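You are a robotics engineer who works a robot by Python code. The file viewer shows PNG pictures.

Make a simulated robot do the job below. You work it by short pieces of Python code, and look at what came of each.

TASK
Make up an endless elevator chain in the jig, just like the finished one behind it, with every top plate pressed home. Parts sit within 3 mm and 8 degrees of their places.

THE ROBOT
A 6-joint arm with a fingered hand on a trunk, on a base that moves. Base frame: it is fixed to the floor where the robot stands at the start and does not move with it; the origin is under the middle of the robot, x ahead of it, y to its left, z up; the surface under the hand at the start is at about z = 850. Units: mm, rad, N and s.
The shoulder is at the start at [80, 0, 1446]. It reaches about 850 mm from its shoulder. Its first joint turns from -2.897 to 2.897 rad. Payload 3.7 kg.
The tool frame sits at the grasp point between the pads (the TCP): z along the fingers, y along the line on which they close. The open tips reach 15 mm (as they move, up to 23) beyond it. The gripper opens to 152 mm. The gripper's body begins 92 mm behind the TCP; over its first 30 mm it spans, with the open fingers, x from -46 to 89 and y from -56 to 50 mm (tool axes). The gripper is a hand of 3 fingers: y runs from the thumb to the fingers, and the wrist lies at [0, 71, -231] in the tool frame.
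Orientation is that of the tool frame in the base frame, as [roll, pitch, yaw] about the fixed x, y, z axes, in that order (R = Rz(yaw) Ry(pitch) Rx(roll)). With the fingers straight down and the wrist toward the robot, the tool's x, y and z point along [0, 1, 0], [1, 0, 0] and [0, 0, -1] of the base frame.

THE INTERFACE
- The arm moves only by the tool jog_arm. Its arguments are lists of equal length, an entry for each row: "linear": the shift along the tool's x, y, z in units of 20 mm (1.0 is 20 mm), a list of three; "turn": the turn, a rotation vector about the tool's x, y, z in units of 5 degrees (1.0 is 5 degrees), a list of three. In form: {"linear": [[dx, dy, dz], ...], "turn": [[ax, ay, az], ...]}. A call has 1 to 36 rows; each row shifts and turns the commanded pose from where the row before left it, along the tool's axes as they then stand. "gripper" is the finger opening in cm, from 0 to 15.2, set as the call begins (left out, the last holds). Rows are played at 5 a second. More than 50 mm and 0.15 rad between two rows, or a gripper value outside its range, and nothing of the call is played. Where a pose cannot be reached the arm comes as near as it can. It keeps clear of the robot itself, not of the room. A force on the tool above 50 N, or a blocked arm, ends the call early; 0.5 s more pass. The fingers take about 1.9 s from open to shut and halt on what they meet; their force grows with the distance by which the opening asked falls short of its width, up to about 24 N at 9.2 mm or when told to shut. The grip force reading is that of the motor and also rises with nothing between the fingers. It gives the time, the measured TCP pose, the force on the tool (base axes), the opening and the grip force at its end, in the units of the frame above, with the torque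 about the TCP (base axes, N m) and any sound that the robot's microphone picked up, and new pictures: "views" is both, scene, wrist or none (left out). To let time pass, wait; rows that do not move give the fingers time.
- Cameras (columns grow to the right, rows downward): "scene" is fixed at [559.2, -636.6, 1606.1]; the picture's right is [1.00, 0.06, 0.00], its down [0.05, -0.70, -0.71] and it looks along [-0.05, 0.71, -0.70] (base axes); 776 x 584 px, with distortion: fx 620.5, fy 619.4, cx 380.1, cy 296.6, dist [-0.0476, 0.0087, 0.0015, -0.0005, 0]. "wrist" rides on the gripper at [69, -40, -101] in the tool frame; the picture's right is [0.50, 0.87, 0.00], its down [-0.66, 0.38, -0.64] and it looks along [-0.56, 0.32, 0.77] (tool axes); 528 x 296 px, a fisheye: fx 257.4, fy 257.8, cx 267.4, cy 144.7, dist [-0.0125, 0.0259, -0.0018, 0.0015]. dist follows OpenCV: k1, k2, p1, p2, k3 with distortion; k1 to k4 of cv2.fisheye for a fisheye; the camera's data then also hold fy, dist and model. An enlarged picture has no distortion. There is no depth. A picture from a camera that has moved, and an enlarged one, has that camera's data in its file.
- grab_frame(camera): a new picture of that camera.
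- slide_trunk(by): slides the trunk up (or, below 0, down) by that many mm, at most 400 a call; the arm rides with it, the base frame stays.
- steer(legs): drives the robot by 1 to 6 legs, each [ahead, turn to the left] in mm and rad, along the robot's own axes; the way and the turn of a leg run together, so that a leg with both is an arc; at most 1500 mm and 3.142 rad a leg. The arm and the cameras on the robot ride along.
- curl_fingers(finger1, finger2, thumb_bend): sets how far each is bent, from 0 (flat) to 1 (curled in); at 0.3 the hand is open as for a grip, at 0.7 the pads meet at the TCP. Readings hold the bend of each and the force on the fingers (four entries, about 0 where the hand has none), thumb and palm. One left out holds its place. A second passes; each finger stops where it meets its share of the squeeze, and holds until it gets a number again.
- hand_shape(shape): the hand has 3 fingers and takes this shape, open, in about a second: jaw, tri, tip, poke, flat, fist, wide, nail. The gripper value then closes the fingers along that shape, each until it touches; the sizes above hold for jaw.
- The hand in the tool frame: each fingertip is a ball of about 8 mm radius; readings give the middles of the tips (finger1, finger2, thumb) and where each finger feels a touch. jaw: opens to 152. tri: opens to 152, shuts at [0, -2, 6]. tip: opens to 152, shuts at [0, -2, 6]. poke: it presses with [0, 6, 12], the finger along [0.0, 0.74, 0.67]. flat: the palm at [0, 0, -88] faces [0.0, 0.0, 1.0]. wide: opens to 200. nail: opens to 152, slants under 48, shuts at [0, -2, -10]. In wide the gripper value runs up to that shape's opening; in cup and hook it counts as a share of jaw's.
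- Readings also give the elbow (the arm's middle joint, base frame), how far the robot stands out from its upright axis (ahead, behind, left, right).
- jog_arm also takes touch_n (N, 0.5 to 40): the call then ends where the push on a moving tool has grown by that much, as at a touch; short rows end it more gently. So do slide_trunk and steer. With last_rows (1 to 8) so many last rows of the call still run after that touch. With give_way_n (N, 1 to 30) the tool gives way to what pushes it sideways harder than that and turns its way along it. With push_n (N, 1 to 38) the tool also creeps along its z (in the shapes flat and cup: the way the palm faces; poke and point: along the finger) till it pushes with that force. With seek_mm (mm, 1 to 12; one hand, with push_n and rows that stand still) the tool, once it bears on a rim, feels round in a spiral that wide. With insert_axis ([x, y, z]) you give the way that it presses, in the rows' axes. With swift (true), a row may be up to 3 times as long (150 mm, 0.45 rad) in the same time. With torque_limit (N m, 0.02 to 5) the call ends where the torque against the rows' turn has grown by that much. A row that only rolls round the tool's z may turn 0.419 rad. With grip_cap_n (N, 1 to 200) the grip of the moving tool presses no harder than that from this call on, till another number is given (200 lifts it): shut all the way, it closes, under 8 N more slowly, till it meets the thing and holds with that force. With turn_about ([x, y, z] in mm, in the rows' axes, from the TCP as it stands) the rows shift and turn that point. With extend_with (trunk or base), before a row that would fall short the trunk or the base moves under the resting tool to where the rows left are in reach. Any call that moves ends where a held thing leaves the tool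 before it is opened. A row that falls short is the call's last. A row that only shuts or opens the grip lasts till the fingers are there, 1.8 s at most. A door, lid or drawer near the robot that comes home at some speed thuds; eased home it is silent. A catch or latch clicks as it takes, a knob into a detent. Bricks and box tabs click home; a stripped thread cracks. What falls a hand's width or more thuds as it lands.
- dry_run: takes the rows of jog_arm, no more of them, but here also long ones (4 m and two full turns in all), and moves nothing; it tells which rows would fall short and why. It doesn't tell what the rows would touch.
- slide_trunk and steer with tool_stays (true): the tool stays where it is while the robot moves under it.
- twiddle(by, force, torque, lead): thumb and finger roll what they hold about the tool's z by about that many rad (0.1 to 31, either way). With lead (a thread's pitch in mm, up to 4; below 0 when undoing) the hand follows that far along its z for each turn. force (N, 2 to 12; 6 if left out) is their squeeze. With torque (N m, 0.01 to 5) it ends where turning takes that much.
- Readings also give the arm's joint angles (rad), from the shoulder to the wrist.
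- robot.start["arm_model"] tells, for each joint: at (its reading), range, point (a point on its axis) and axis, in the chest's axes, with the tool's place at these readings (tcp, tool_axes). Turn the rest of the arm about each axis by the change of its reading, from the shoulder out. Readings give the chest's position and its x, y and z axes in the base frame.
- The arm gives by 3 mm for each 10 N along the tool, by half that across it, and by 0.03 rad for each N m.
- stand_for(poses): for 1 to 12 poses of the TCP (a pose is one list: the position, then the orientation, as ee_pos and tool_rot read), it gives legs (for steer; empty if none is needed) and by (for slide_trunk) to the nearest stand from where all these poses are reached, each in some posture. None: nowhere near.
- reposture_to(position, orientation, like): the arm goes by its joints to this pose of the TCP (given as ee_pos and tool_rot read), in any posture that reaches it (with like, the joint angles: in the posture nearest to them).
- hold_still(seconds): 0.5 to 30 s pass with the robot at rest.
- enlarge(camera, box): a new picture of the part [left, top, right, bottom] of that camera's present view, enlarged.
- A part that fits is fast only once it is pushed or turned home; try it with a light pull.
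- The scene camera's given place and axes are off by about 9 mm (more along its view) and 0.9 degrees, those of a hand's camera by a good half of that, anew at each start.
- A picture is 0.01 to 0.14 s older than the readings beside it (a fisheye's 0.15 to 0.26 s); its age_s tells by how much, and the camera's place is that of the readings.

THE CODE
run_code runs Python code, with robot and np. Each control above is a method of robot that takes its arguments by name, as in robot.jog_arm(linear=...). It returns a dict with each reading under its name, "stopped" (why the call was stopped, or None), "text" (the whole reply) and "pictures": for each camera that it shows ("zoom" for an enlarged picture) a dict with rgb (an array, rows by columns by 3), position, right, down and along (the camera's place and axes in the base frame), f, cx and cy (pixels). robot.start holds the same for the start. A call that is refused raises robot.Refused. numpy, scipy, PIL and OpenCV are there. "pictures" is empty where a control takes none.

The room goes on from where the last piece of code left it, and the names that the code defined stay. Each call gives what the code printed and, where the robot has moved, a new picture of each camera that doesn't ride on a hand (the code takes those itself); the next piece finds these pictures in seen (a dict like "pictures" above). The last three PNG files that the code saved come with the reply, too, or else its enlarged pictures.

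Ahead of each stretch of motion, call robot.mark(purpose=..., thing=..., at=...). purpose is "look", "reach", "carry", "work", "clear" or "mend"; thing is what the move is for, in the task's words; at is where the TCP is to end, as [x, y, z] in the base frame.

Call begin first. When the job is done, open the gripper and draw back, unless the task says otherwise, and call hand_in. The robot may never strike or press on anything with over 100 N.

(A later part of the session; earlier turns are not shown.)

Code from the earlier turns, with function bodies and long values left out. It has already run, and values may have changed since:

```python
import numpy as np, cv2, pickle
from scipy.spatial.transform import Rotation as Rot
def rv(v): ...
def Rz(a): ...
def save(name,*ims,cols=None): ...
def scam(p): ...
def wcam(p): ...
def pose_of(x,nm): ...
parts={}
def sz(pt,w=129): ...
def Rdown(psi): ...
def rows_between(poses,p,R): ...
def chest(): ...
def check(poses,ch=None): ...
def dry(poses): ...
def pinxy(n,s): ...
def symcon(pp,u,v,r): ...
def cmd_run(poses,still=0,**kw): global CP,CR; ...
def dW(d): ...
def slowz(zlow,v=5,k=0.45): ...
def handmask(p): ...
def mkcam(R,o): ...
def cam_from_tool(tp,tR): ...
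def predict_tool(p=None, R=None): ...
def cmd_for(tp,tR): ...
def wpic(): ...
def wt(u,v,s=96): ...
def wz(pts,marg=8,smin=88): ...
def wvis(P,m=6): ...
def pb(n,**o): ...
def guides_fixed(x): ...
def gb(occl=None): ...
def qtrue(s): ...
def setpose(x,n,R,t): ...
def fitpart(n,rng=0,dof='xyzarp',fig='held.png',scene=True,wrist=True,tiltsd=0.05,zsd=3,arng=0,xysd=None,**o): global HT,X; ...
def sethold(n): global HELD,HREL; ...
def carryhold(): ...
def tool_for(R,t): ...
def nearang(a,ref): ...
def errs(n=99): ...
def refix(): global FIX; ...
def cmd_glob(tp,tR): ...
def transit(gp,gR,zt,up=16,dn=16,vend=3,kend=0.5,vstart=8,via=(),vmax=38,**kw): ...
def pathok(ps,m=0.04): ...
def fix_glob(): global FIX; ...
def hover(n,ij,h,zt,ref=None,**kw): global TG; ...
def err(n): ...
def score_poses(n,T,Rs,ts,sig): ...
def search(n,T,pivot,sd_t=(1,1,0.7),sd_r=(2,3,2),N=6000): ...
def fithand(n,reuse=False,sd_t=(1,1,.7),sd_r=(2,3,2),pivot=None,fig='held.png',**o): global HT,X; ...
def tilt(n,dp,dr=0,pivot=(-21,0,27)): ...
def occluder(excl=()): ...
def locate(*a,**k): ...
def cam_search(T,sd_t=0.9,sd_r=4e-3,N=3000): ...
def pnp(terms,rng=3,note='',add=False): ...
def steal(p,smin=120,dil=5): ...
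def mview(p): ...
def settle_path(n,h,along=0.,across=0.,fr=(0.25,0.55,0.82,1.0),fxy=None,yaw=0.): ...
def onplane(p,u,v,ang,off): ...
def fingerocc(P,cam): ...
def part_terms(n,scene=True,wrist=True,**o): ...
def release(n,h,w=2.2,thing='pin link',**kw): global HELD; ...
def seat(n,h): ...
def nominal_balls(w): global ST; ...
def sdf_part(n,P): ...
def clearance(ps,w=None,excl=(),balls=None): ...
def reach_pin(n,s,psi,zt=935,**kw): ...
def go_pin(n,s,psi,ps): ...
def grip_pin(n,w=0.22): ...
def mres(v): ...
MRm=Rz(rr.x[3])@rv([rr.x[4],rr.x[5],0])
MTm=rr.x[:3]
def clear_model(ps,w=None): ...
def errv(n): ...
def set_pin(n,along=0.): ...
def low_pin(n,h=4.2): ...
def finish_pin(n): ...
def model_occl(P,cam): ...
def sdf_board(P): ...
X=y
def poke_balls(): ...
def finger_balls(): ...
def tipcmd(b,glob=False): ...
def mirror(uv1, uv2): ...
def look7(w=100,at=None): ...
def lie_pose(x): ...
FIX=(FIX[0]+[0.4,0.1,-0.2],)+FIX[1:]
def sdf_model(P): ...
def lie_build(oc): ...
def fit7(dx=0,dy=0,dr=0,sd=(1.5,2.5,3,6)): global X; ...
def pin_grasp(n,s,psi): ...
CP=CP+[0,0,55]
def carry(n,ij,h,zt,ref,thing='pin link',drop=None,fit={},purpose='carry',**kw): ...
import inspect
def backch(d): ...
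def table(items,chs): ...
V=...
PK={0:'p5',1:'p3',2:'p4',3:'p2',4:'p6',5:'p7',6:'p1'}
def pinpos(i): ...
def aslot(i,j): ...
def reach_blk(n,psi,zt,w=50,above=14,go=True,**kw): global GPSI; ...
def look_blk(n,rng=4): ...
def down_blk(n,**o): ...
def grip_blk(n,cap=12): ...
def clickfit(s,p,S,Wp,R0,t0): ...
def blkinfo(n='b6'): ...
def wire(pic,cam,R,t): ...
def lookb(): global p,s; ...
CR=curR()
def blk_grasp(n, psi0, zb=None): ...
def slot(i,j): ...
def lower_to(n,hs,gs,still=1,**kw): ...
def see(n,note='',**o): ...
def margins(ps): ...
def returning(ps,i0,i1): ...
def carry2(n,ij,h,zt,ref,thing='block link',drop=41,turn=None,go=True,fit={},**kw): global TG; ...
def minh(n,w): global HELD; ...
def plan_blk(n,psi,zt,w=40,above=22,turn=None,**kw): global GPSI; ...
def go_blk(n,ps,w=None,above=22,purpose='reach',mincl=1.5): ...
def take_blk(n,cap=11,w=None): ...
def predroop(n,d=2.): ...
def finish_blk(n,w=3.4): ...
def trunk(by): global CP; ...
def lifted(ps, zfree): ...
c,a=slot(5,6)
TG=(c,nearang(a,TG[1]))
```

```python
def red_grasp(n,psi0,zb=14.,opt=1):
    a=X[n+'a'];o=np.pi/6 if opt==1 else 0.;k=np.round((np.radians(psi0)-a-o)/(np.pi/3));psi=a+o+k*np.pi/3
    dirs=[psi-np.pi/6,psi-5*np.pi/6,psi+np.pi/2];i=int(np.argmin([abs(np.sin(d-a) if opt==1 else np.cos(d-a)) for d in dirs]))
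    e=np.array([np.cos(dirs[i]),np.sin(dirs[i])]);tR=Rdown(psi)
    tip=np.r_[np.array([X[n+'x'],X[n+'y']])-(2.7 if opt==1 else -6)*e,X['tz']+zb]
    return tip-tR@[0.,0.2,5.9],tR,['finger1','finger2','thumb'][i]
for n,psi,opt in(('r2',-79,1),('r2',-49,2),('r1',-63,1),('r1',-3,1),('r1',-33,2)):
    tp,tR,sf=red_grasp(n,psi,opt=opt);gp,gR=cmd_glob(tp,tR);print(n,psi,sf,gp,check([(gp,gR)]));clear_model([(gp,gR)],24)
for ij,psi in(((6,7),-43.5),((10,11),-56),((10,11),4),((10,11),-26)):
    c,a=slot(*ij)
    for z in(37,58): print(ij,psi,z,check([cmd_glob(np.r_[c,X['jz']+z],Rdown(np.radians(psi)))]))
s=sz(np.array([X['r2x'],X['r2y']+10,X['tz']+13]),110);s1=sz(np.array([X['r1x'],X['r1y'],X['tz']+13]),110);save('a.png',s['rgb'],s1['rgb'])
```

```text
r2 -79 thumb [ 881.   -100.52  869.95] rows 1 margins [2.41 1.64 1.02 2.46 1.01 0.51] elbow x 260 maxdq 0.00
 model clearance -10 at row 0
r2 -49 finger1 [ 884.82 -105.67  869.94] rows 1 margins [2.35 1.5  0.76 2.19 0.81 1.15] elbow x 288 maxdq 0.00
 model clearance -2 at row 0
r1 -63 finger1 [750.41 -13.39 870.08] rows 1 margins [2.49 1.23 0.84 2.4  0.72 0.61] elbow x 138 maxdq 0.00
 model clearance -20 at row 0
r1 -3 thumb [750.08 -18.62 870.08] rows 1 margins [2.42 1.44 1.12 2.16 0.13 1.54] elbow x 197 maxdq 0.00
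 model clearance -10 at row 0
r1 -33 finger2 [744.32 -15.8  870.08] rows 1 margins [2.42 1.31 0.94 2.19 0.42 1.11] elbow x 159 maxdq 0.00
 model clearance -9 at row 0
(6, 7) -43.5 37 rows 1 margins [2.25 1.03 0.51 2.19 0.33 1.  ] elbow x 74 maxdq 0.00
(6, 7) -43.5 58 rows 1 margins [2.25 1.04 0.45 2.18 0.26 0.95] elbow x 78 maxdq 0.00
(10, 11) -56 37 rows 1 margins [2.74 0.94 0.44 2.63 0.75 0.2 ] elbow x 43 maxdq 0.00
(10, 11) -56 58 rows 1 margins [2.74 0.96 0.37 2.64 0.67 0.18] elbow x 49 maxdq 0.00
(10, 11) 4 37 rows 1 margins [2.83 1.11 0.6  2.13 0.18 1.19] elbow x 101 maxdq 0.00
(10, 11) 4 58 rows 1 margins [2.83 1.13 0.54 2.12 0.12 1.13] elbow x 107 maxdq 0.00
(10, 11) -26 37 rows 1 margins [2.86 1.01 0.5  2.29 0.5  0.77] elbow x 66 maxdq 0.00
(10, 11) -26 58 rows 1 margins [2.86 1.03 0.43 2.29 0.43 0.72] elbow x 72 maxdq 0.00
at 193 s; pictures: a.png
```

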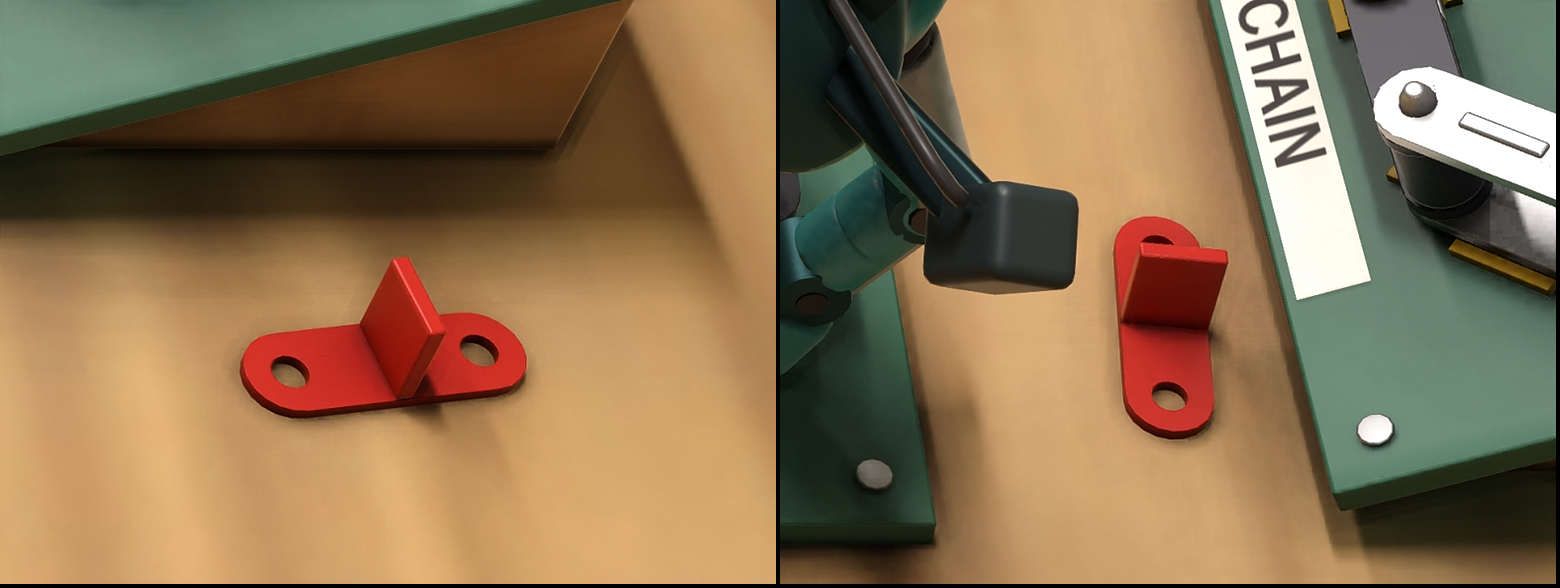

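```python
print(MTm,np.degrees(Rot.from_matrix(MRm).as_euler('xyz')))
cn=np.array([[-3+sx*88.5,sy*151.5,0] for sx in(-1,1) for sy in(-1,1)])@MRm.T+MTm;print(np.round(cn-[0,0,X['tz']],1))
def worst(tp,tR,w):
    Cc,rr=nominal_balls(w);Cc=np.r_[Cc,[[80,-46,-108],[0,10,-130]]];rr=np.r_[rr,28,65]
    d=sdf_model(tp+Cc@tR.T)-rr;g=[d[:25],d[25:50],d[50:75],d[75:76],d[76:]]
    return [(round(float(x.min()),1),int(x.argmin())) for x in g]
for n,psi,opt in(('r2',-79,1),('r2',-19,1),('r2',-49,2),('r1',-63,1),('r1',-3,1),('r1',-33,2),('r1',-93,2)):
    for zb in(14,20):
        tp,tR,sf=red_grasp(n,psi,zb=zb,opt=opt);print(n,psi,sf,zb,worst(tp,tR,18))
def mdraw(s):
    im=s['rgb'].copy();cv2.polylines(im,[np.round(scam(s)(X).proj(cn[[0,1,3,2]])).astype(np.int32)],True,(255,0,255),1);return im
save('a.png',mdraw(s),mdraw(s1))
```

```text
[859.38  78.67 905.57] [  0.03 -25.05   3.95]
[[787.2 -78.2  19. ]
 [766.2 224.1  19.2]
 [947.1 -67.1  93.9]
 [926.2 235.1  94.1]]
r2 -79 thumb 14 [(43.5, 0), (-10.1, 11), (16.8, 24), (87.3, 0), (20.4, 0)]
r2 -79 thumb 20 [(43.5, 0), (-8.5, 10), (16.8, 24), (89.2, 0), (22.4, 0)]
r2 -19 finger2 14 [(40.2, 0), (27.7, 0), (-22.4, 24), (29.7, 0), (21.5, 0)]
r2 -19 finger2 20 [(40.2, 0), (27.7, 0), (-22.4, 24), (33.4, 0), (26.2, 0)]
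r2 -49 finger1 14 [(50.3, 0), (12.1, 24), (-0.8, 24), (62.8, 0), (25.3, 0)]
r2 -49 finger1 20 [(50.3, 0), (14.7, 24), (-0.8, 24), (65.2, 0), (29.9, 0)]
r1 -63 finger1 14 [(12.0, 0), (24.7, 0), (-19.8, 24), (20.4, 0), (28.9, 0)]
r1 -63 finger1 20 [(11.7, 0), (24.5, 0), (-14.4, 24), (23.7, 0), (34.1, 0)]
r1 -3 thumb 14 [(-9.0, 2), (27.6, 0), (7.8, 1), (11.4, 0), (26.9, 0)]
r1 -3 thumb 20 [(-5.1, 1), (27.5, 0), (8.3, 0), (12.7, 0), (32.2, 0)]
r1 -33 finger2 14 [(2.9, 23), (34.6, 0), (-1.1, 24), (-8.6, 0), (31.3, 0)]
r1 -33 finger2 20 [(6.8, 23), (34.4, 0), (-0.7, 24), (-5.5, 0), (36.3, 0)]
r1 -93 thumb 14 [(15.3, 0), (11.6, 0), (-17.2, 24), (51.2, 0), (26.4, 0)]
r1 -93 thumb 20 [(15.0, 0), (11.3, 0), (-18.3, 24), (55.1, 0), (31.7, 0)]
at 193 s; pictures: a.png
```

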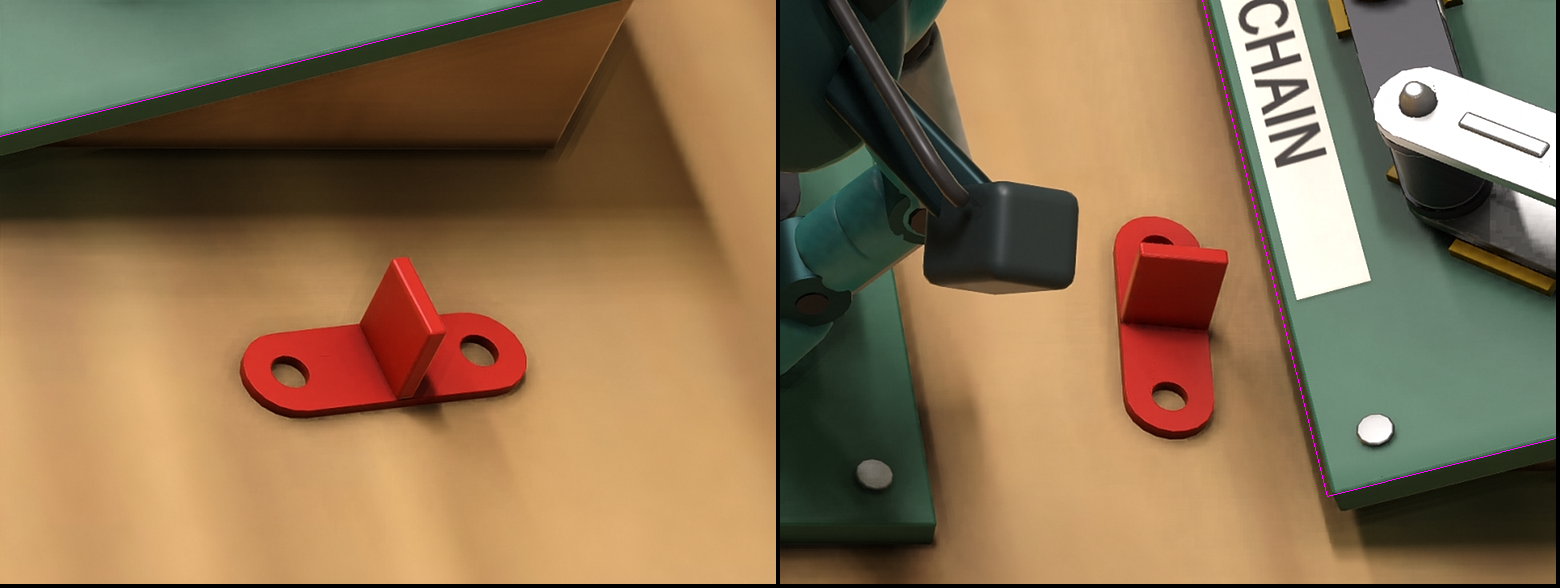

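```python
def red_grasp(n,psi0,zb=16.,lean=8.,off=6.8):
    a=X[n+'a'];k=np.round((np.radians(psi0)-a)/(np.pi/3));psi=a+k*np.pi/3
    dirs=[psi-np.pi/6,psi-5*np.pi/6,psi+np.pi/2];i=int(np.argmin([abs(np.cos(d-a)) for d in dirs]))
    e=np.array([np.cos(dirs[i]),np.sin(dirs[i]),0]);L=rv(np.cross([0,0,1],e)*np.radians(lean));tR=L@Rdown(psi)
    pinch=np.array([X[n+'x'],X[n+'y'],X['tz']+zb])+(off-5.75)*e
    return pinch+5.75*(L@e)-tR@[0.,0.2,5.9],tR,['finger1','finger2','thumb'][i]
c0=chest()
for n,psi,ij,ref in(('r2',-49,(6,7),46),('r1',-33,(10,11),94)):
  for lean in(6,9):
    tp,tR,sf=red_grasp(n,psi,lean=lean);print(n,lean,sf,worst(tp,tR,18),[min(x[0] for x in worst(tp+[0,0,z],tR,18)) for z in(10,20,30,40,50)])
    R,t=pose_of(X,n);c,a=slot(*ij);a=nearang(a,np.radians(ref));D=Rz(a)@R.T
    for up in(0,55):
        cc=(c0[0]+[0,0,up],c0[1]);print('  trunk+',up,check([cmd_glob(tp+[0,0,up if n=='r2' else 0],tR)],cc),'| slot',check([cmd_glob(np.r_[c,X['jz']+z]+D@(tp-t),D@tR) for z in(29,48)],cc))
```

```text
r2 6 finger1 [(51.1, 0), (18.5, 24), (4.9, 24), (72.8, 0), (33.5, 0)] [4.9, 4.9, 5.6, 9.8, 15.3]
  trunk+ 0 rows 1 margins [2.31 1.39 0.54 2.08 0.81 1.23] elbow x 303 maxdq 0.00 | slot rows 2 margins [ 2.23  1.23  0.66  2.01 -0.16  1.27] elbow x 131 maxdq 0.06
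  trunk+ 55 rows 1 margins [2.31 1.39 0.53 2.08 0.82 1.23] elbow x 303 maxdq 0.00 | slot rows 2 margins [ 2.23  1.21  0.83  2.09 -0.01  1.44] elbow x 125 maxdq 0.07
r2 9 finger1 [(51.0, 0), (19.9, 23), (7.4, 24), (77.1, 0), (36.9, 0)] [7.4, 7.4, 8.2, 12.1, 16.3]
  trunk+ 0 rows 1 margins [2.29 1.28 0.27 2.   0.87 1.34] elbow x 320 maxdq 0.00 | slot rows 2 margins [ 2.23  1.26  0.71  1.98 -0.18  1.25] elbow x 139 maxdq 0.06
  trunk+ 55 rows 1 margins [2.29 1.26 0.23 2.   0.89 1.36] elbow x 323 maxdq 0.00 | slot rows 2 margins [ 2.23  1.25  0.88  2.07 -0.04  1.42] elbow x 134 maxdq 0.07
r1 6 finger2 [(6.6, 23), (35.4, 0), (4.5, 24), (7.7, 0), (39.8, 0)] [7.7, 12.9, 14.5, 17.0, 21.2]
  trunk+ 0 rows 1 margins [2.4  1.24 0.86 2.15 0.49 1.18] elbow x 137 maxdq 0.00 | slot rows 2 margins [2.85 0.92 0.33 2.3  0.51 0.76] elbow x 36 maxdq 0.07
  trunk+ 55 rows 1 margins [2.4  1.24 1.07 2.14 0.64 1.32] elbow x 138 maxdq 0.00 | slot rows 2 margins [2.85 0.9  0.51 2.27 0.69 0.88] elbow x 29 maxdq 0.07
r1 9 finger2 [(7.5, 23), (35.5, 0), (5.3, 1), (15.1, 0), (43.1, 0)] [8.1, 14.4, 15.5, 18.0, 21.5]
  trunk+ 0 rows 1 margins [2.39 1.2  0.83 2.13 0.52 1.22] elbow x 126 maxdq 0.00 | slot rows 2 margins [2.85 0.88 0.31 2.3  0.57 0.8 ] elbow x 23 maxdq 0.07
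  trunk+ 55 rows 1 margins [2.39 1.21 1.04 2.11 0.68 1.36] elbow x 127 maxdq 0.00 | slot rows 2 margins [2.85 0.86 0.5  2.26 0.76 0.92] elbow x 17 maxdq 0.07
at 193 s; pictures: none, as the robot has not moved
```

```python
def look_part(n,gfun,rng=4):
    locate('over '+n,rng=rng);fithand(n,pivot=(0,0,0),sd_t=(1.5,1.5,.3),sd_r=(.2,.2,1.5))
    tp,tR,sf=gfun();print('  to go',tp-FIX[0],np.degrees(Rot.from_matrix(tR@FIX[1].T).as_rotvec()))
GF=lambda:red_grasp('r1',-33,lean=8)
tp,tR,sf=GF();gp,gR=cmd_glob(tp+[0,0,23],tR)
ps=lifted(transit(gp,gR,921,up=34,dn=6,vend=4),908);print(np.round([np.r_[p,np.degrees(Rot.from_matrix(R).as_euler('xyz'))] for p,R in ps]));pathok(ps);cl=clearance(ps);cm=clear_model(ps)
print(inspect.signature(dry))
l,t=rows_between([(CP,CR)]+ps) if len(inspect.signature(rows_between).parameters)==1 else (None,None)
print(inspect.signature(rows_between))
```

```text
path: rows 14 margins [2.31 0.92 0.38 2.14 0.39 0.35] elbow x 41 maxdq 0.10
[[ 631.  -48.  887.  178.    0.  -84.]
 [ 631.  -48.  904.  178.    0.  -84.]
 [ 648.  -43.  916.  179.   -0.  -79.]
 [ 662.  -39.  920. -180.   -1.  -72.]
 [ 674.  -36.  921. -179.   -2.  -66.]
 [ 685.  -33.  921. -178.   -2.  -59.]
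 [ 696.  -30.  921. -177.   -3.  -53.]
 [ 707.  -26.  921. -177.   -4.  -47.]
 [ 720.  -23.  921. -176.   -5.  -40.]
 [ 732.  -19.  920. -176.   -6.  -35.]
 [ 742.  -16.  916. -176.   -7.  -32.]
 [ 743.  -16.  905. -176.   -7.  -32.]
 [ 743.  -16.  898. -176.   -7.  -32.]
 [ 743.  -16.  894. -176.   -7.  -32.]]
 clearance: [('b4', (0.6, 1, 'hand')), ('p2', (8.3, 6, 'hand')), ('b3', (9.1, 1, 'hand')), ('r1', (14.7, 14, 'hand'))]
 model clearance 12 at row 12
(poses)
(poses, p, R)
at 193 s; pictures: none, as the robot has not moved
```

```python
robot.mark(purpose='reach',thing='red top plate',at=(gp-[0,0,23]).tolist())
r=cmd_run(ps,still=3);assert not r['stopped']
fix_glob();look_part('r1',GF)
```

```text
t196.1 pos [743.3, -15.4, 891.3] rot [-176.07   -6.76  -31.91] F [-0.7, -0.8, 0.1] M [0.01, -0.01, 0.0] w 36.8 gf 0.1 ff [0.0, 0.1, 0.1, 0.0, 0.1, 0.0] stop None
   reading-cmd [ 0.51  0.36 -2.69]
  fit n 475 inl 0.85 med 0.41 [0.32, 0.71, 0.74, None, 0.94, 0.66, 0.24, 0.65, None, 0.86, 0.92, 0.16, 0.33, 0.42]
  tool in W [753.77 -17.39 889.97] [-176.34   -6.88  -32.44] vs predicted [-0.94  2.79 -1.83] [-4.84  3.98  6.78]
  fit n 133 inl 0.93 med 0.31 [0.5, 0.42, 0.24]
  r1 moved [-0.06  0.   -0.02] dyaw 0.18 | pos [762.11 -20.7  847.72] yaw 87.55 roll 0.05 pitch 0.05 sd [0.03 0.04 0.05 0.07 0.17 0.09]
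  to go [  0.89  -2.81 -21.17] [ 0.28 -0.23 -0.21]
at 196 s; pictures: scene, held.png
```

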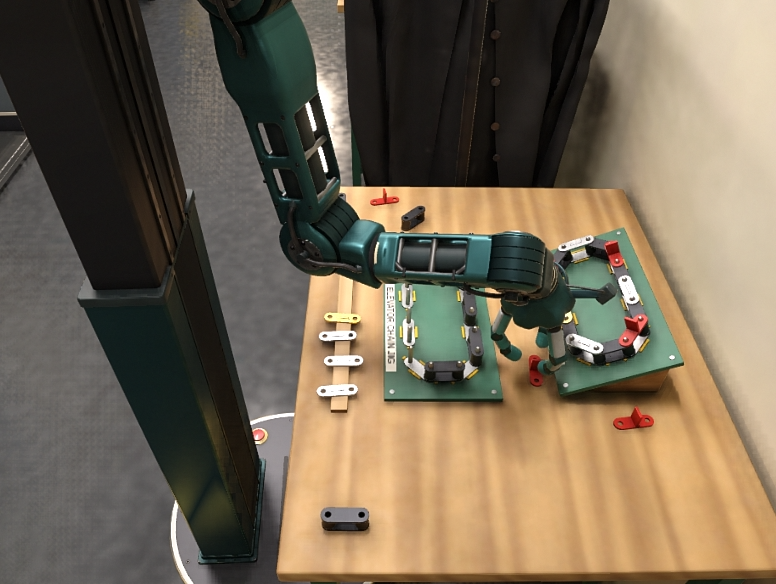

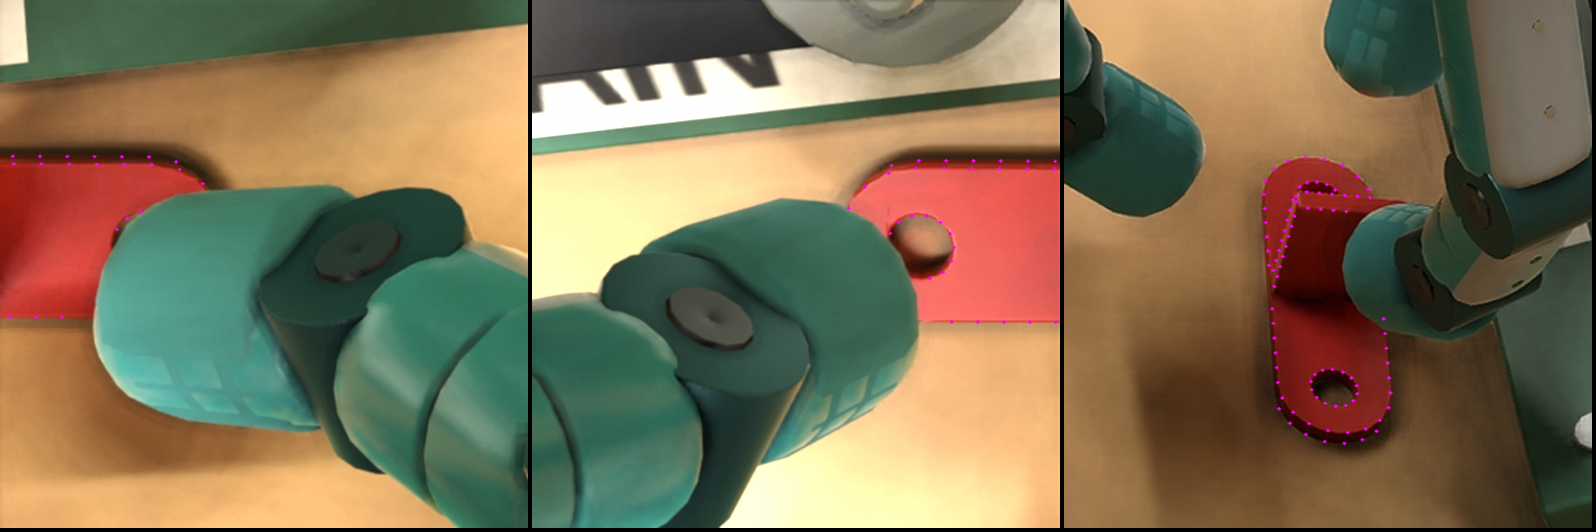

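```python
def down_part(n,gfun,w=None,prof=((0.1,0.7),(0.4,1),(0.8,1),(1,1)),still=2):
    tp,tR,sf=gfun();p0=FIX[0]
    ps=[cmd_for(p0+(tp-p0)*[g,g,f],tR) for f,g in prof]
    cl=clearance(ps,w);cm=clear_model(ps[1:],w);assert all(c[1][0]>1 for c in cl if c[0]!=n) and cm>1;pathok(ps)
    r=cmd_run(ps,still=still,**({} if w is None else dict(gripper=w/10)));assert not r['stopped']
    locate('at '+n);tp,tR,sf=gfun();print('  off',tp-FIX[0])
down_part('r1',GF,18)
save('a.png',sz(pose_of(X,'r1')[1]+[0,0,15],100)['rgb'],wt(268,110,150)['rgb'])
```

```text
clearance: [('r1', (0.3, 3, 'hand')), ('b3', (16.6, 4, 'hand')), ('p2', (19.3, 4, 'hand')), ('p6', (41.2, 4, 'hand'))]
 model clearance 5 at row 2
t197.8 pos [744.4, -18.9, 871.9] rot [-175.9    -7.16  -32.37] F [0.1, -0.1, -0.3] M [-0.01, -0.03, 0.0] w 16.7 gf 0.2 ff [0.0, 0.0, 0.0, 0.0, 0.0, 0.0] stop None
   reading-cmd [ 0.7  -0.38 -1.13]
  fit n 364 inl 0.80 med 0.42 [0.33, None, 0.99, 0.83, 0.7, 0.15, 0.85, 1.18, None, 0.49, 0.33, 0.35, 0.03, 0.87, 0.86, None, 0.34]
  tool in W [754.93 -21.48 869.13] [-176.05   -7.18  -32.95] vs predicted [ 0.27 -1.27  0.34] [-3.45 -3.09 -4.64]
  off [-0.27  1.27 -0.34]
at 198 s; pictures: scene, a.png
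```

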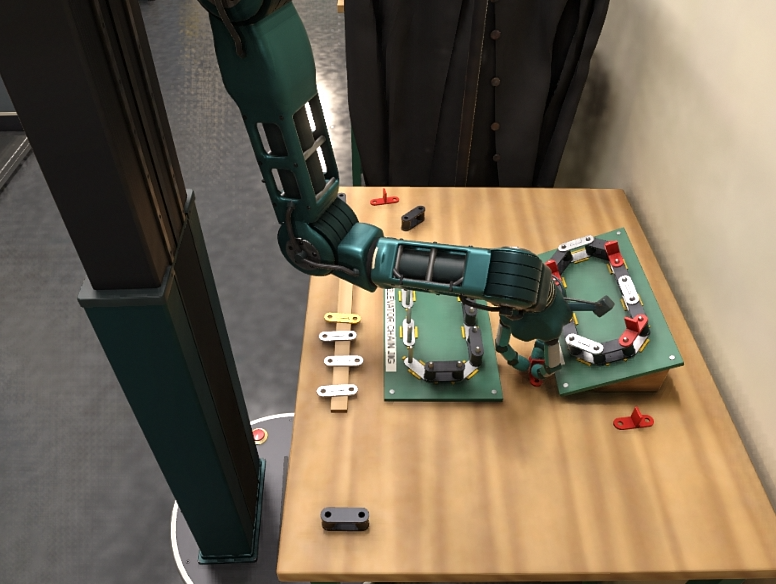

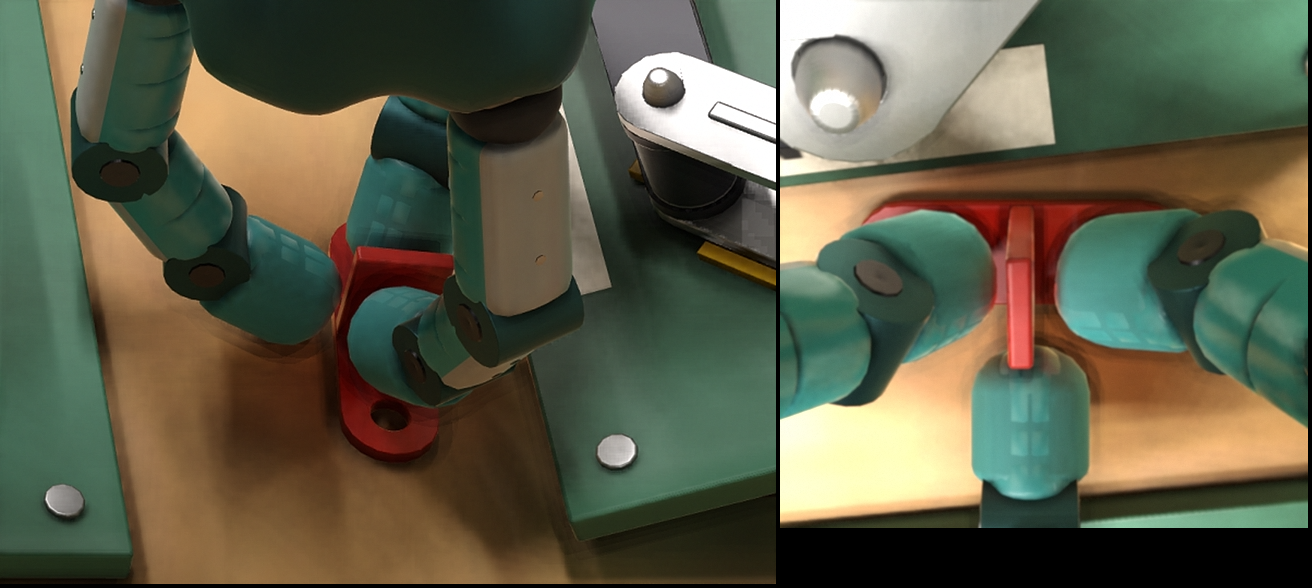

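```python
tp,tR,sf=GF()
r=cmd_run([cmd_for(FIX[0]+(tp-FIX[0])*0.7,tR)],still=3,gripper=0.05,grip_cap_n=10);print('  tips',r['fingertips'],r.get('touch'))
locate('r1 gripped',excl=['r1']);fithand('r1',pivot=(0,0,16),sd_t=(1,1,.6),sd_r=(2.5,1.5,2));sethold('r1')
```

```text
t199.0 pos [745.6, -18.1, 871.3] rot [-175.73   -6.53  -31.97] F [-0.5, -0.3, 0.8] M [0.02, -0.01, -0.02] w 2.3 gf 9.5 ff [8.5, 8.9, 0.0, 0.1, 8.4, 0.0] stop None
   reading-cmd [ 2.11 -0.46 -1.5 ]
  tips [[8.3, 5.0, 5.4], [-8.1, 4.0, 6.0], [-0.3, -7.5, 5.6]] [[4.9, 0.5, 5.9], [-1.2, 1.4, 5.9], [2.8, -2.8, 5.7]]
  fit n 172 inl 0.88 med 0.24 [0.15, None, 0.48, 0.57, 0.13, 0.23, 0.83, 1.21, None, 0.12]
  tool in W [753.46 -20.89 868.79] [-175.69   -6.74  -32.8 ] vs predicted [-1.28 -0.31 -0.11] [ 5.98 -0.08 -1.22]
  fit n 81 inl 0.91 med 0.23 [0.47, 0.44, 0.18]
  r1 moved [ 0.18 -1.28  0.78] dyaw 0.88 | pos [762.29 -21.98 848.5 ] yaw 88.42 roll 0.23 pitch 0.30 sd [0.04 0.05 0.09 0.1  0.16 0.17]
  in tool: centre [ 5.57 -2.28 21.32] axis -121.0 up [ 0.12 -0.08 -0.99]
at 199 s; pictures: scene, held.png
```

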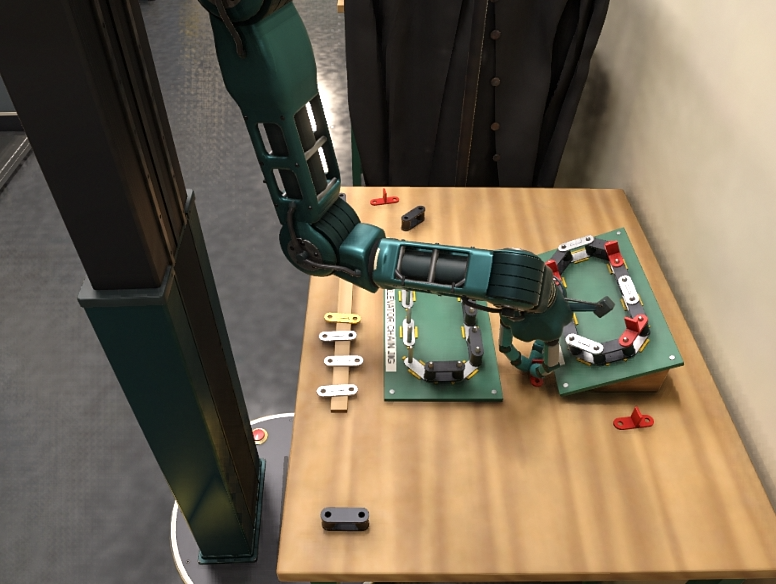

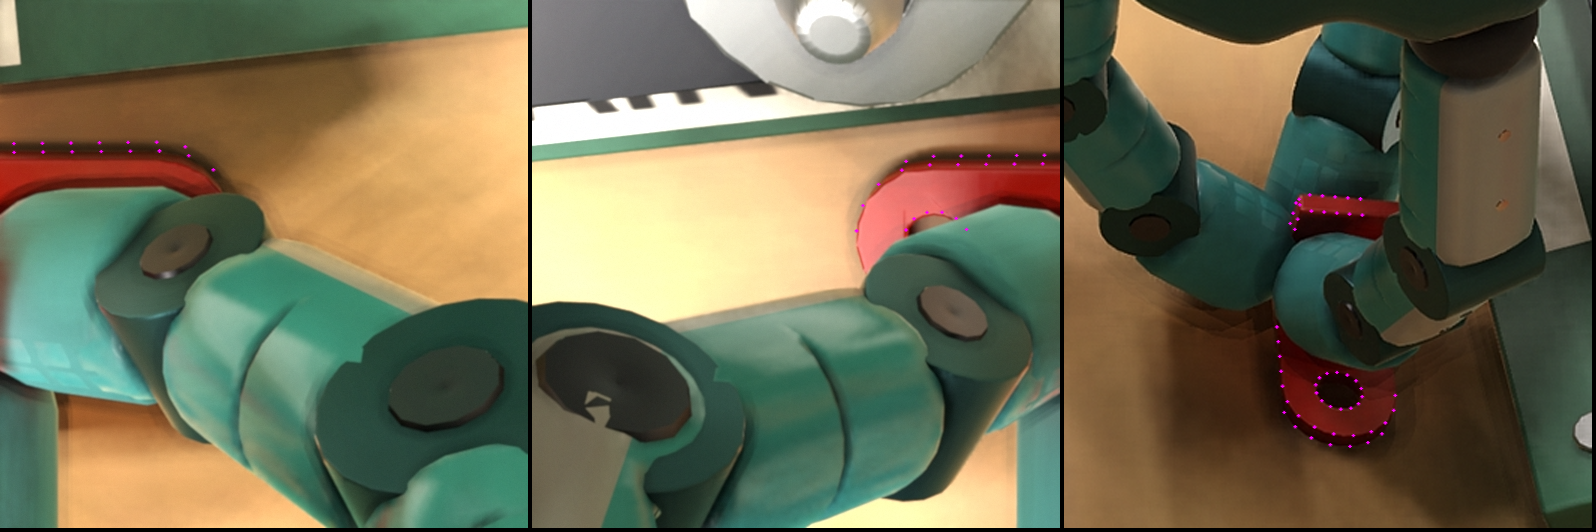

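```python
slot=aslot
_pt=part_terms
o_=_pt('r1');print(type(o_),len(o_),[type(x) for x in o_],[len(x) for x in o_])
def part_terms(n,scene=True,wrist=True,**o):
    T,pics=_pt(n,scene,wrist,**o)
    if wrist and parts[n] in('red','top') and len(pics)>2:
        R,t=pose_of(X,n);p=wz(np.array([[x,y,z] for x in(-10,10) for y in(-10,10) for z in(0,27 if parts[n]=='red' else 5)])@R.T+t)
        T=list(T)+[(p,wcam(p),pb(n,**o))];pics=list(pics)+[p]
    return T,pics
fithand('r1',pivot=(0,0,16),sd_t=(1,1,.6),sd_r=(1.5,1.5,1));sethold('r1')
ps=carry2('r1',(10,11),43.5,928,94,thing='red top plate',drop=14,up=34,go=False)
print(np.round([p for p,R in ps]))
```

```text
<class 'tuple'> 2 [<class 'list'>, <class 'list'>] [3, 3]
Traceback (most recent call last):
  File "code152", line 10, in <module>
    fithand('r1',pivot=(0,0,16),sd_t=(1,1,.6),sd_r=(1.5,1.5,1));sethold('r1')
    ~~~~~~~^^^^^^^^^^^^^^^^^^^^^^^^^^^^^^^^^^^^^^^^^^^^^^^^^^^^
ValueError: too many values to unpack (expected 3)
at 199 s; pictures: 948_zoom.png, 949_zoom.png, 950_zoom.png
```

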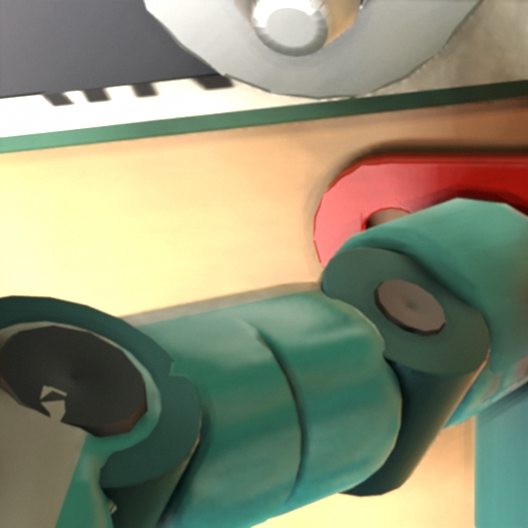

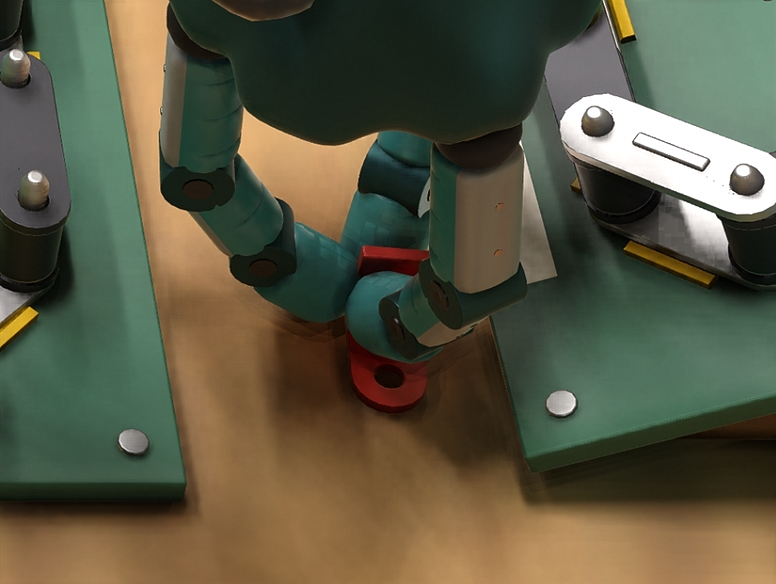

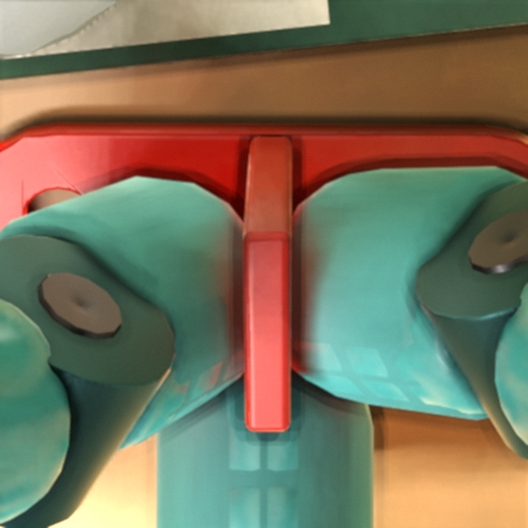

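```python
print([type(x[0]) for x in o_])
def part_terms(n,scene=True,wrist=True,**o):
    pics,T=_pt(n,scene,wrist,**o)
    if wrist and parts[n] in('red','top') and len(pics)>2:
        R,t=pose_of(X,n);p=wz(np.array([[x,y,z] for x in(-10,10) for y in(-10,10) for z in(0,27 if parts[n]=='red' else 5)])@R.T+t)
        T=list(T)+[(p,wcam(p),T[0][2])];pics=list(pics)+[p]
    return pics,T
fithand('r1',pivot=(0,0,16),sd_t=(1,1,.6),sd_r=(1.5,1.5,1));sethold('r1')
ps=carry2('r1',(10,11),43.5,928,94,thing='red top plate',drop=14,up=34,go=False)
print(np.round([p for p,R in ps]))
```

```text
[<class 'dict'>, <class 'tuple'>]
  fit n 152 inl 0.75 med 0.45 [0.5, 0.92, 0.26, 0.57]
  r1 moved [ 0.15 -0.24  0.01] dyaw -0.20 | pos [762.44 -22.21 848.51] yaw 88.22 roll -1.03 pitch 0.87 sd [0.04 0.05 0.06 0.09 0.14 0.15]
  in tool: centre [ 5.83 -2.16 21.33] axis -120.9 up [ 0.09 -0.08 -0.99]
 goal [635.89 128.42 922.  ] [-175.46   -5.37  -26.16]
 path: rows 10 margins [2.38 0.91 0.33 2.13 0.37 0.79] elbow x 33 maxdq 0.12
 clearance: [('p7', (9.0, 8, 'load')), ('b2', (14.4, 9, 'load')), ('b6', (14.4, 9, 'load')), ('p6', (15.3, 6, 'load'))]
 model clearance 11 at row 0
[[743. -18. 879.]
 [743. -17. 898.]
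 [734.  -4. 923.]
 [712.  26. 928.]
 [689.  57. 928.]
 [667.  87. 928.]
 [650. 110. 928.]
 [640. 123. 926.]
 [637. 127. 924.]
 [636. 128. 922.]]
at 199 s; pictures: none, as the robot has not moved
```

```python
carry2('r1',(10,11),43.5,928,94,thing='red top plate',drop=14,up=34)
fitpart('p7',dof='xya',fig='p7.png')
```

```text
goal [635.89 128.42 922.  ] [-175.46   -5.37  -26.16]
 path: rows 10 margins [2.38 0.91 0.33 2.13 0.37 0.79] elbow x 33 maxdq 0.12
 clearance: [('p7', (9.0, 8, 'load')), ('b2', (14.4, 9, 'load')), ('b6', (14.4, 9, 'load')), ('p6', (15.3, 6, 'load'))]
 model clearance 11 at row 0
t202.3 pos [636.7, 131.5, 919.8] rot [-175.5    -5.27  -26.24] F [0.6, -0.2, -0.2] M [-0.03, -0.01, -0.01] w 2.1 gf 10.0 ff [8.3, 7.8, 0.0, 0.1, 8.3, 0.0] stop None
   reading-cmd [ 0.81  3.08 -2.2 ]
  tips [[8.3, 5.0, 5.4], [-8.1, 4.0, 6.0], [-0.3, -7.5, 5.6]]
  fit n 939 inl 0.77 med 0.39 [0.23, 0.38, 0.53, 0.33, 0.15, 0.58, 0.89, 0.55, 0.29, 0.21, 0.42, 0.71, 0.59, 0.35, 1.15, 0.67, None, 1.13, 0.41, 0.52, 0.55, 0.75, 0.51, 0.41, 0.14, 0.49, None, 0.69, 0.19, 0.18, None]
  tool in W [647.45 129.15 917.7 ] [-175.54   -5.36  -27.12] vs predicted [-1.47  2.05 -2.24] [-0.63  1.48 -1.74]
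  fit n 148 inl 0.95 med 0.32 [0.37, 0.41, 0.27, 0.3]
  r1 moved [-0.24  0.44  0.38] dyaw -0.96 | pos [655.86 129.43 897.63] yaw 92.96 roll -0.76 pitch -1.55 sd [0.03 0.04 0.05 0.06 0.19 0.1 ]
  in tool: centre [ 5.45 -2.47 20.93] axis -119.8 up [ 0.1  -0.05 -0.99]
  err along 2.58 across 1.57 yaw -1.06 height 41.63 roll -0.76 pitch -1.55
  fit n 35 inl 0.83 med 0.35 [0.54, 0.84, 0.27]
  p7 moved [-0.33 -1.02  0.  ] dyaw 0.78 | pos [657.27 125.95 856.  ] yaw -85.20 roll 0.00 pitch 0.00 sd [0.05 0.54 0.18]
at 202 s; pictures: scene, p7.png
```

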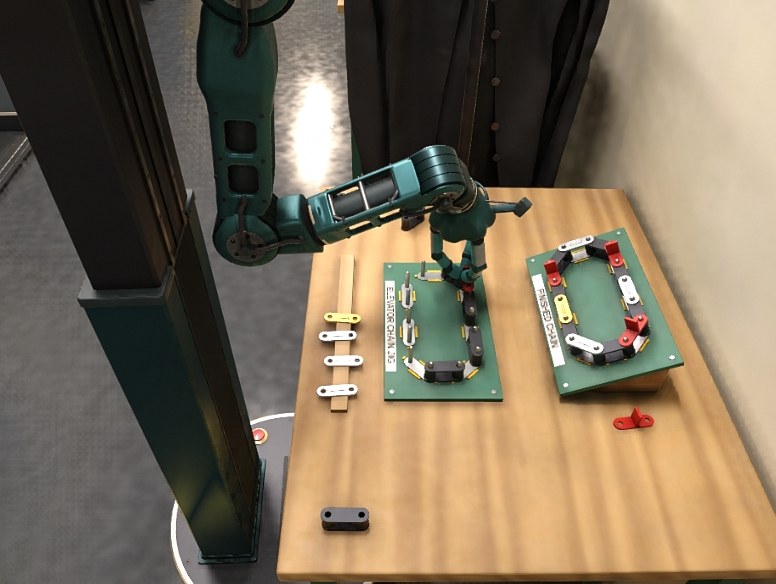

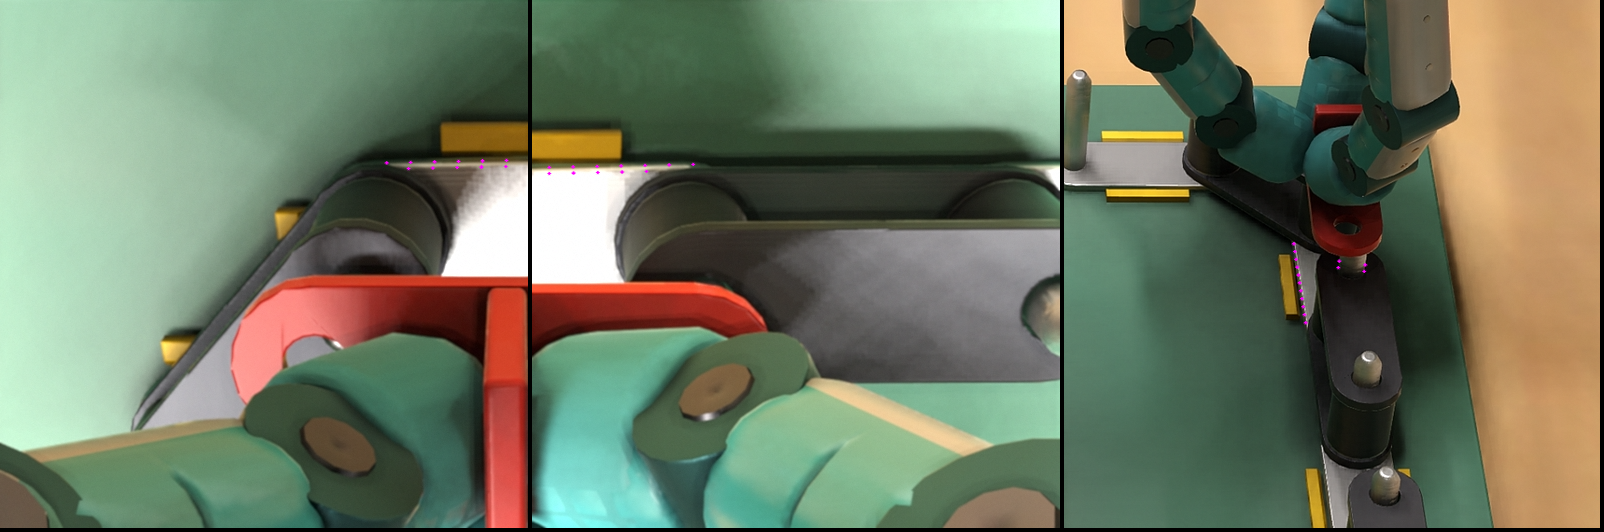

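```python
BL={1:None,3:None,5:'b4',7:'b3',9:'b2',11:'b6',13:None}
def pinpos(i):
    b=BL[i if i%2 else (i-1)%14];n=b if b else PK[i//2]
    return min([pinxy(n,s) for s in(-1,1)],key=lambda q:np.linalg.norm(q-V[i]))
def syncpin(k):
    n=PK[k];c,a=aslot(2*k,2*k+1);X[n+'x'],X[n+'y']=c;X[n+'a']=nearang(a,X[n+'a'])
syncpin(5);syncpin(4)
c,a=aslot(10,11);TG=(c,nearang(a,TG[1]));print(TG);see('r1')
r=lower_to('r1',[41.3,40.5,39.3,37.5,35.5,34],[0.55,0.95,1,1,1,1],touch_n=3);see('r1');print(r.get('sound'))
```

```text
(array([657.42, 127.22]), np.float64(1.6532137842031664))
  fit n 938 inl 0.77 med 0.45 [0.56, 1.08, 0.39, 0.25, 0.17, 0.57, 0.89, 0.61, 0.25, 0.16, 0.83, 0.5, 0.53, 0.6, 1.11, 0.9, 0.9, 0.49, 0.34, 0.57, 0.62, 0.38, 0.36, 0.13, 0.47, None, 0.76, 0.19, 0.2, None]
  tool in W [647.51 129.14 917.74] [-175.54   -5.34  -27.12] vs predicted [ 0.06 -0.01  0.04] [ 0.17  0.14 -0.09]
  fit n 148 inl 0.94 med 0.33 [0.37, 0.31, 0.41, 0.3]
  r1 moved [-0.07 -0.01 -0.06] dyaw -0.00 | pos [655.85 129.42 897.6 ] yaw 92.95 roll -0.25 pitch -1.56 sd [0.03 0.04 0.05 0.06 0.14 0.11]
  in tool: centre [ 5.39 -2.43 20.99] axis -119.8 up [ 0.1  -0.05 -0.99]
  err along 2.33 across 1.38 yaw -1.77 height 41.60 roll -0.25 pitch -1.56
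t204.2 pos [637.0, 128.0, 912.9] rot [-177.33   -6.13  -24.18] F [-0.3, -0.6, -0.9] M [-0.01, 0.0, -0.01] w 2.5 gf 10.1 ff [8.4, 7.6, 0.0, 0.0, 8.4, 0.1] stop None
   reading-cmd [-0.52  1.44 -1.6 ]
  fit n 906 inl 0.77 med 0.45 [0.27, 0.88, 0.18, 0.56, 0.24, 0.43, 0.78, 0.66, 0.25, 0.14, 0.64, 0.61, 0.59, 0.49, 1.45, 0.83, 1.05, 0.27, 0.49, 0.58, 0.4, 0.43, 0.4, 0.23, 0.43, None, 0.72, 0.23, 0.15]
  tool in W [648.97 127.05 911.23] [-177.21   -6.23  -25.12] vs predicted [-0.16 -0.19  1.07] [-5.28 -3.61  1.16]
  fit n 149 inl 0.90 med 0.27 [0.31, 0.34, 0.21, 0.27]
  r1 moved [ 0.22 -0.03  0.29] dyaw 0.01 | pos [657.55 126.91 891.38] yaw 94.79 roll -0.56 pitch 0.49 sd [0.02 0.03 0.03 0.05 0.12 0.08]
  in tool: centre [ 5.63 -2.51 20.73] axis -119.8 up [ 0.1  -0.05 -0.99]
  err along -0.32 across -0.11 yaw 0.07 height 35.38 roll -0.56 pitch 0.49
None
at 204 s; pictures: scene
```

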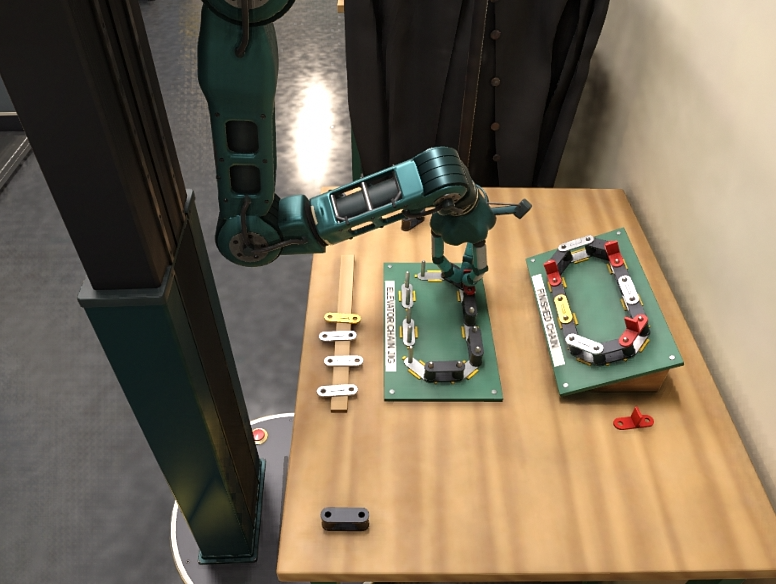

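```python
r=lower_to('r1',[34,32.7,31.4,30.2,29,28],[1,1,1,1,1,1],touch_n=4);print(r['text'].split('\n')[-2:],r.get('sound'),r['mean force'] if 'mean force' in r else '');see('r1')
```

```text
t205.9 pos [638.3, 129.0, 908.4] rot [-177.04   -5.33  -24.29] F [0.2, -0.5, -1.8] M [-0.01, 0.0, 0.04] w 3.2 gf 10.0 ff [9.1, 7.6, 0.1, 0.0, 8.4, 0.1] stop stopped in row 6: the force on the tool changed by as much as was asked; the commanded pose now lies on the row's line, as far along as the tool got
   TEXT: ["joints allow a turn about the tool's z of: [0.698, -0.698]", 'trunk travel left (down, up): [-771.0, 69.0]', "stopped in row 6: the force on the tool changed by as much as was asked; the commanded pose now lies on the row's line, as far along as the tool got"]
   reading-cmd [0. 0. 0.]
['heard: snap', "stopped in row 6: the force on the tool changed by as much as was asked; the commanded pose now lies on the row's line, as far along as the tool got"] None 
  fit n 932 inl 0.76 med 0.44 [0.32, 1.02, 0.54, None, 0.17, 0.42, 0.88, 0.48, 0.26, 0.15, 0.7, 0.69, 0.64, 1.02, 1.69, 1.0, 1.27, 0.28, 0.43, 0.49, 0.45, 0.48, 0.38, 0.15, 0.47, None, 0.83, 0.75, 0.26, 0.15, None]
  tool in W [649.29 127.08 906.47] [-177.     -5.48  -25.15] vs predicted [-0.51 -2.42  1.4 ] [ 5.87 -0.07  0.92]
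  fit n 123 inl 0.85 med 0.39 [0.18, 0.35, 0.46, 0.39]
  r1 moved [-0.22  0.36 -0.65] dyaw 0.15 | pos [657.44 127.48 885.88] yaw 94.94 roll -0.01 pitch 0.26 sd [0.04 0.05 0.08 0.07 0.23 0.13]
  in tool: centre [ 5.21 -2.71 21.35] axis -120.0 up [ 0.09 -0.06 -0.99]
  err along 0.26 across -0.05 yaw 0.22 height 29.88 roll -0.01 pitch 0.26
at 206 s; pictures: scene
```

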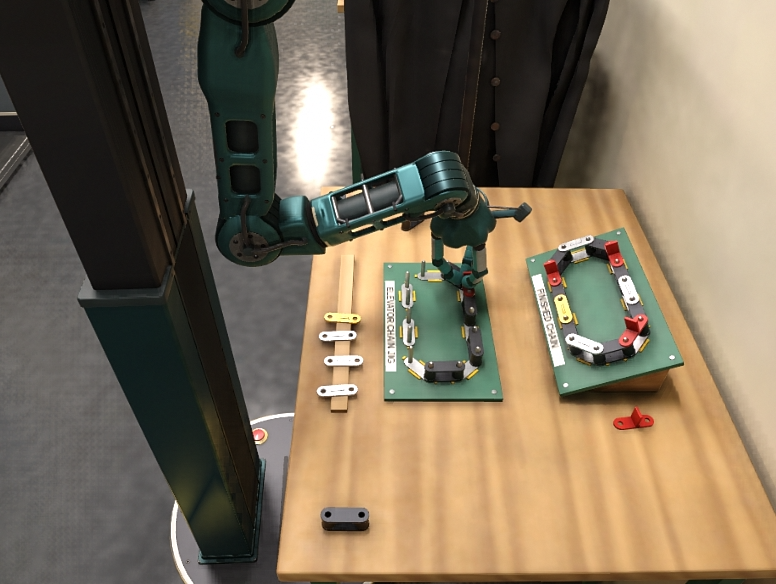

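```python
print(r['text']);print(r.keys())
R,t=pose_of(X,'r1')
z1=sz(t+[0,0,5],70);z2=wz(np.array([[x,y,z] for x in(8,32) for y in(-12,12) for z in(-8,10)])@R.T+t);z3=wz(np.array([[x,y,z] for x in(-8,-32) for y in(-12,12) for z in(-8,10)])@R.T+t)
save('a.png',z1['rgb'],z2['rgb'],z3['rgb'])
```

```text
clock: 205.9
ee_pos: [638.3, 129.0, 908.4]
tool_rot: [-3.09, -0.093, -0.424]
contact_force: [0.2, -0.5, -1.8]
moment: [-0.01, 0.0, 0.04]
grip_width: 3.2
grasp_force: 10.0
shape: tri
bend: [0.7, 0.7, 0.69]
finger forces: [9.1, 7.6, 0.1, 0.0, 8.4, 0.1]
fingertips: [[7.4, 4.6, 6.0], [-5.6, 4.5, 6.2], [-0.3, -7.5, 5.6]]
touch: [[4.9, 0.5, 4.9], [-1.1, 0.8, 5.9], [3.1, -3.8, 5.3]]
joint angles: [-0.012, -0.227, 0.0, 2.176, 0.571, -1.443, 2.18]
elbow: [332.3, 22.4, 1072.3]
joints allow a turn about the tool's z of: [0.698, -0.698]
trunk travel left (down, up): [-771.0, 69.0]
robot x, y, heading: [291.0, 18.0, 0.135]
stands out: [452.0, 268.0, 304.0, 304.0]
chest position: [293.6, 20.3, 1410.4]
chest axes: [[0.991, 0.1341, 0.0], [-0.1341, 0.991, 0.0], [0.0, 0.0, 1.0]]
heard: snap
stopped in row 6: the force on the tool changed by as much as was asked; the commanded pose now lies on the row's line, as far along as the tool got
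dict_keys(['stopped', 'text', 'clock', 'ee_pos', 'tool_rot', 'contact_force', 'moment', 'grip_width', 'grasp_force', 'shape', 'bend', 'finger forces', 'fingertips', 'touch', 'joint angles', 'elbow', "joints allow a turn about the tool's z of", 'trunk travel left (down, up)', 'robot x, y, heading', 'stands out', 'chest position', 'chest axes', 'heard', 'stopped in row 6', 'pictures'])
at 206 s; pictures: a.png
```

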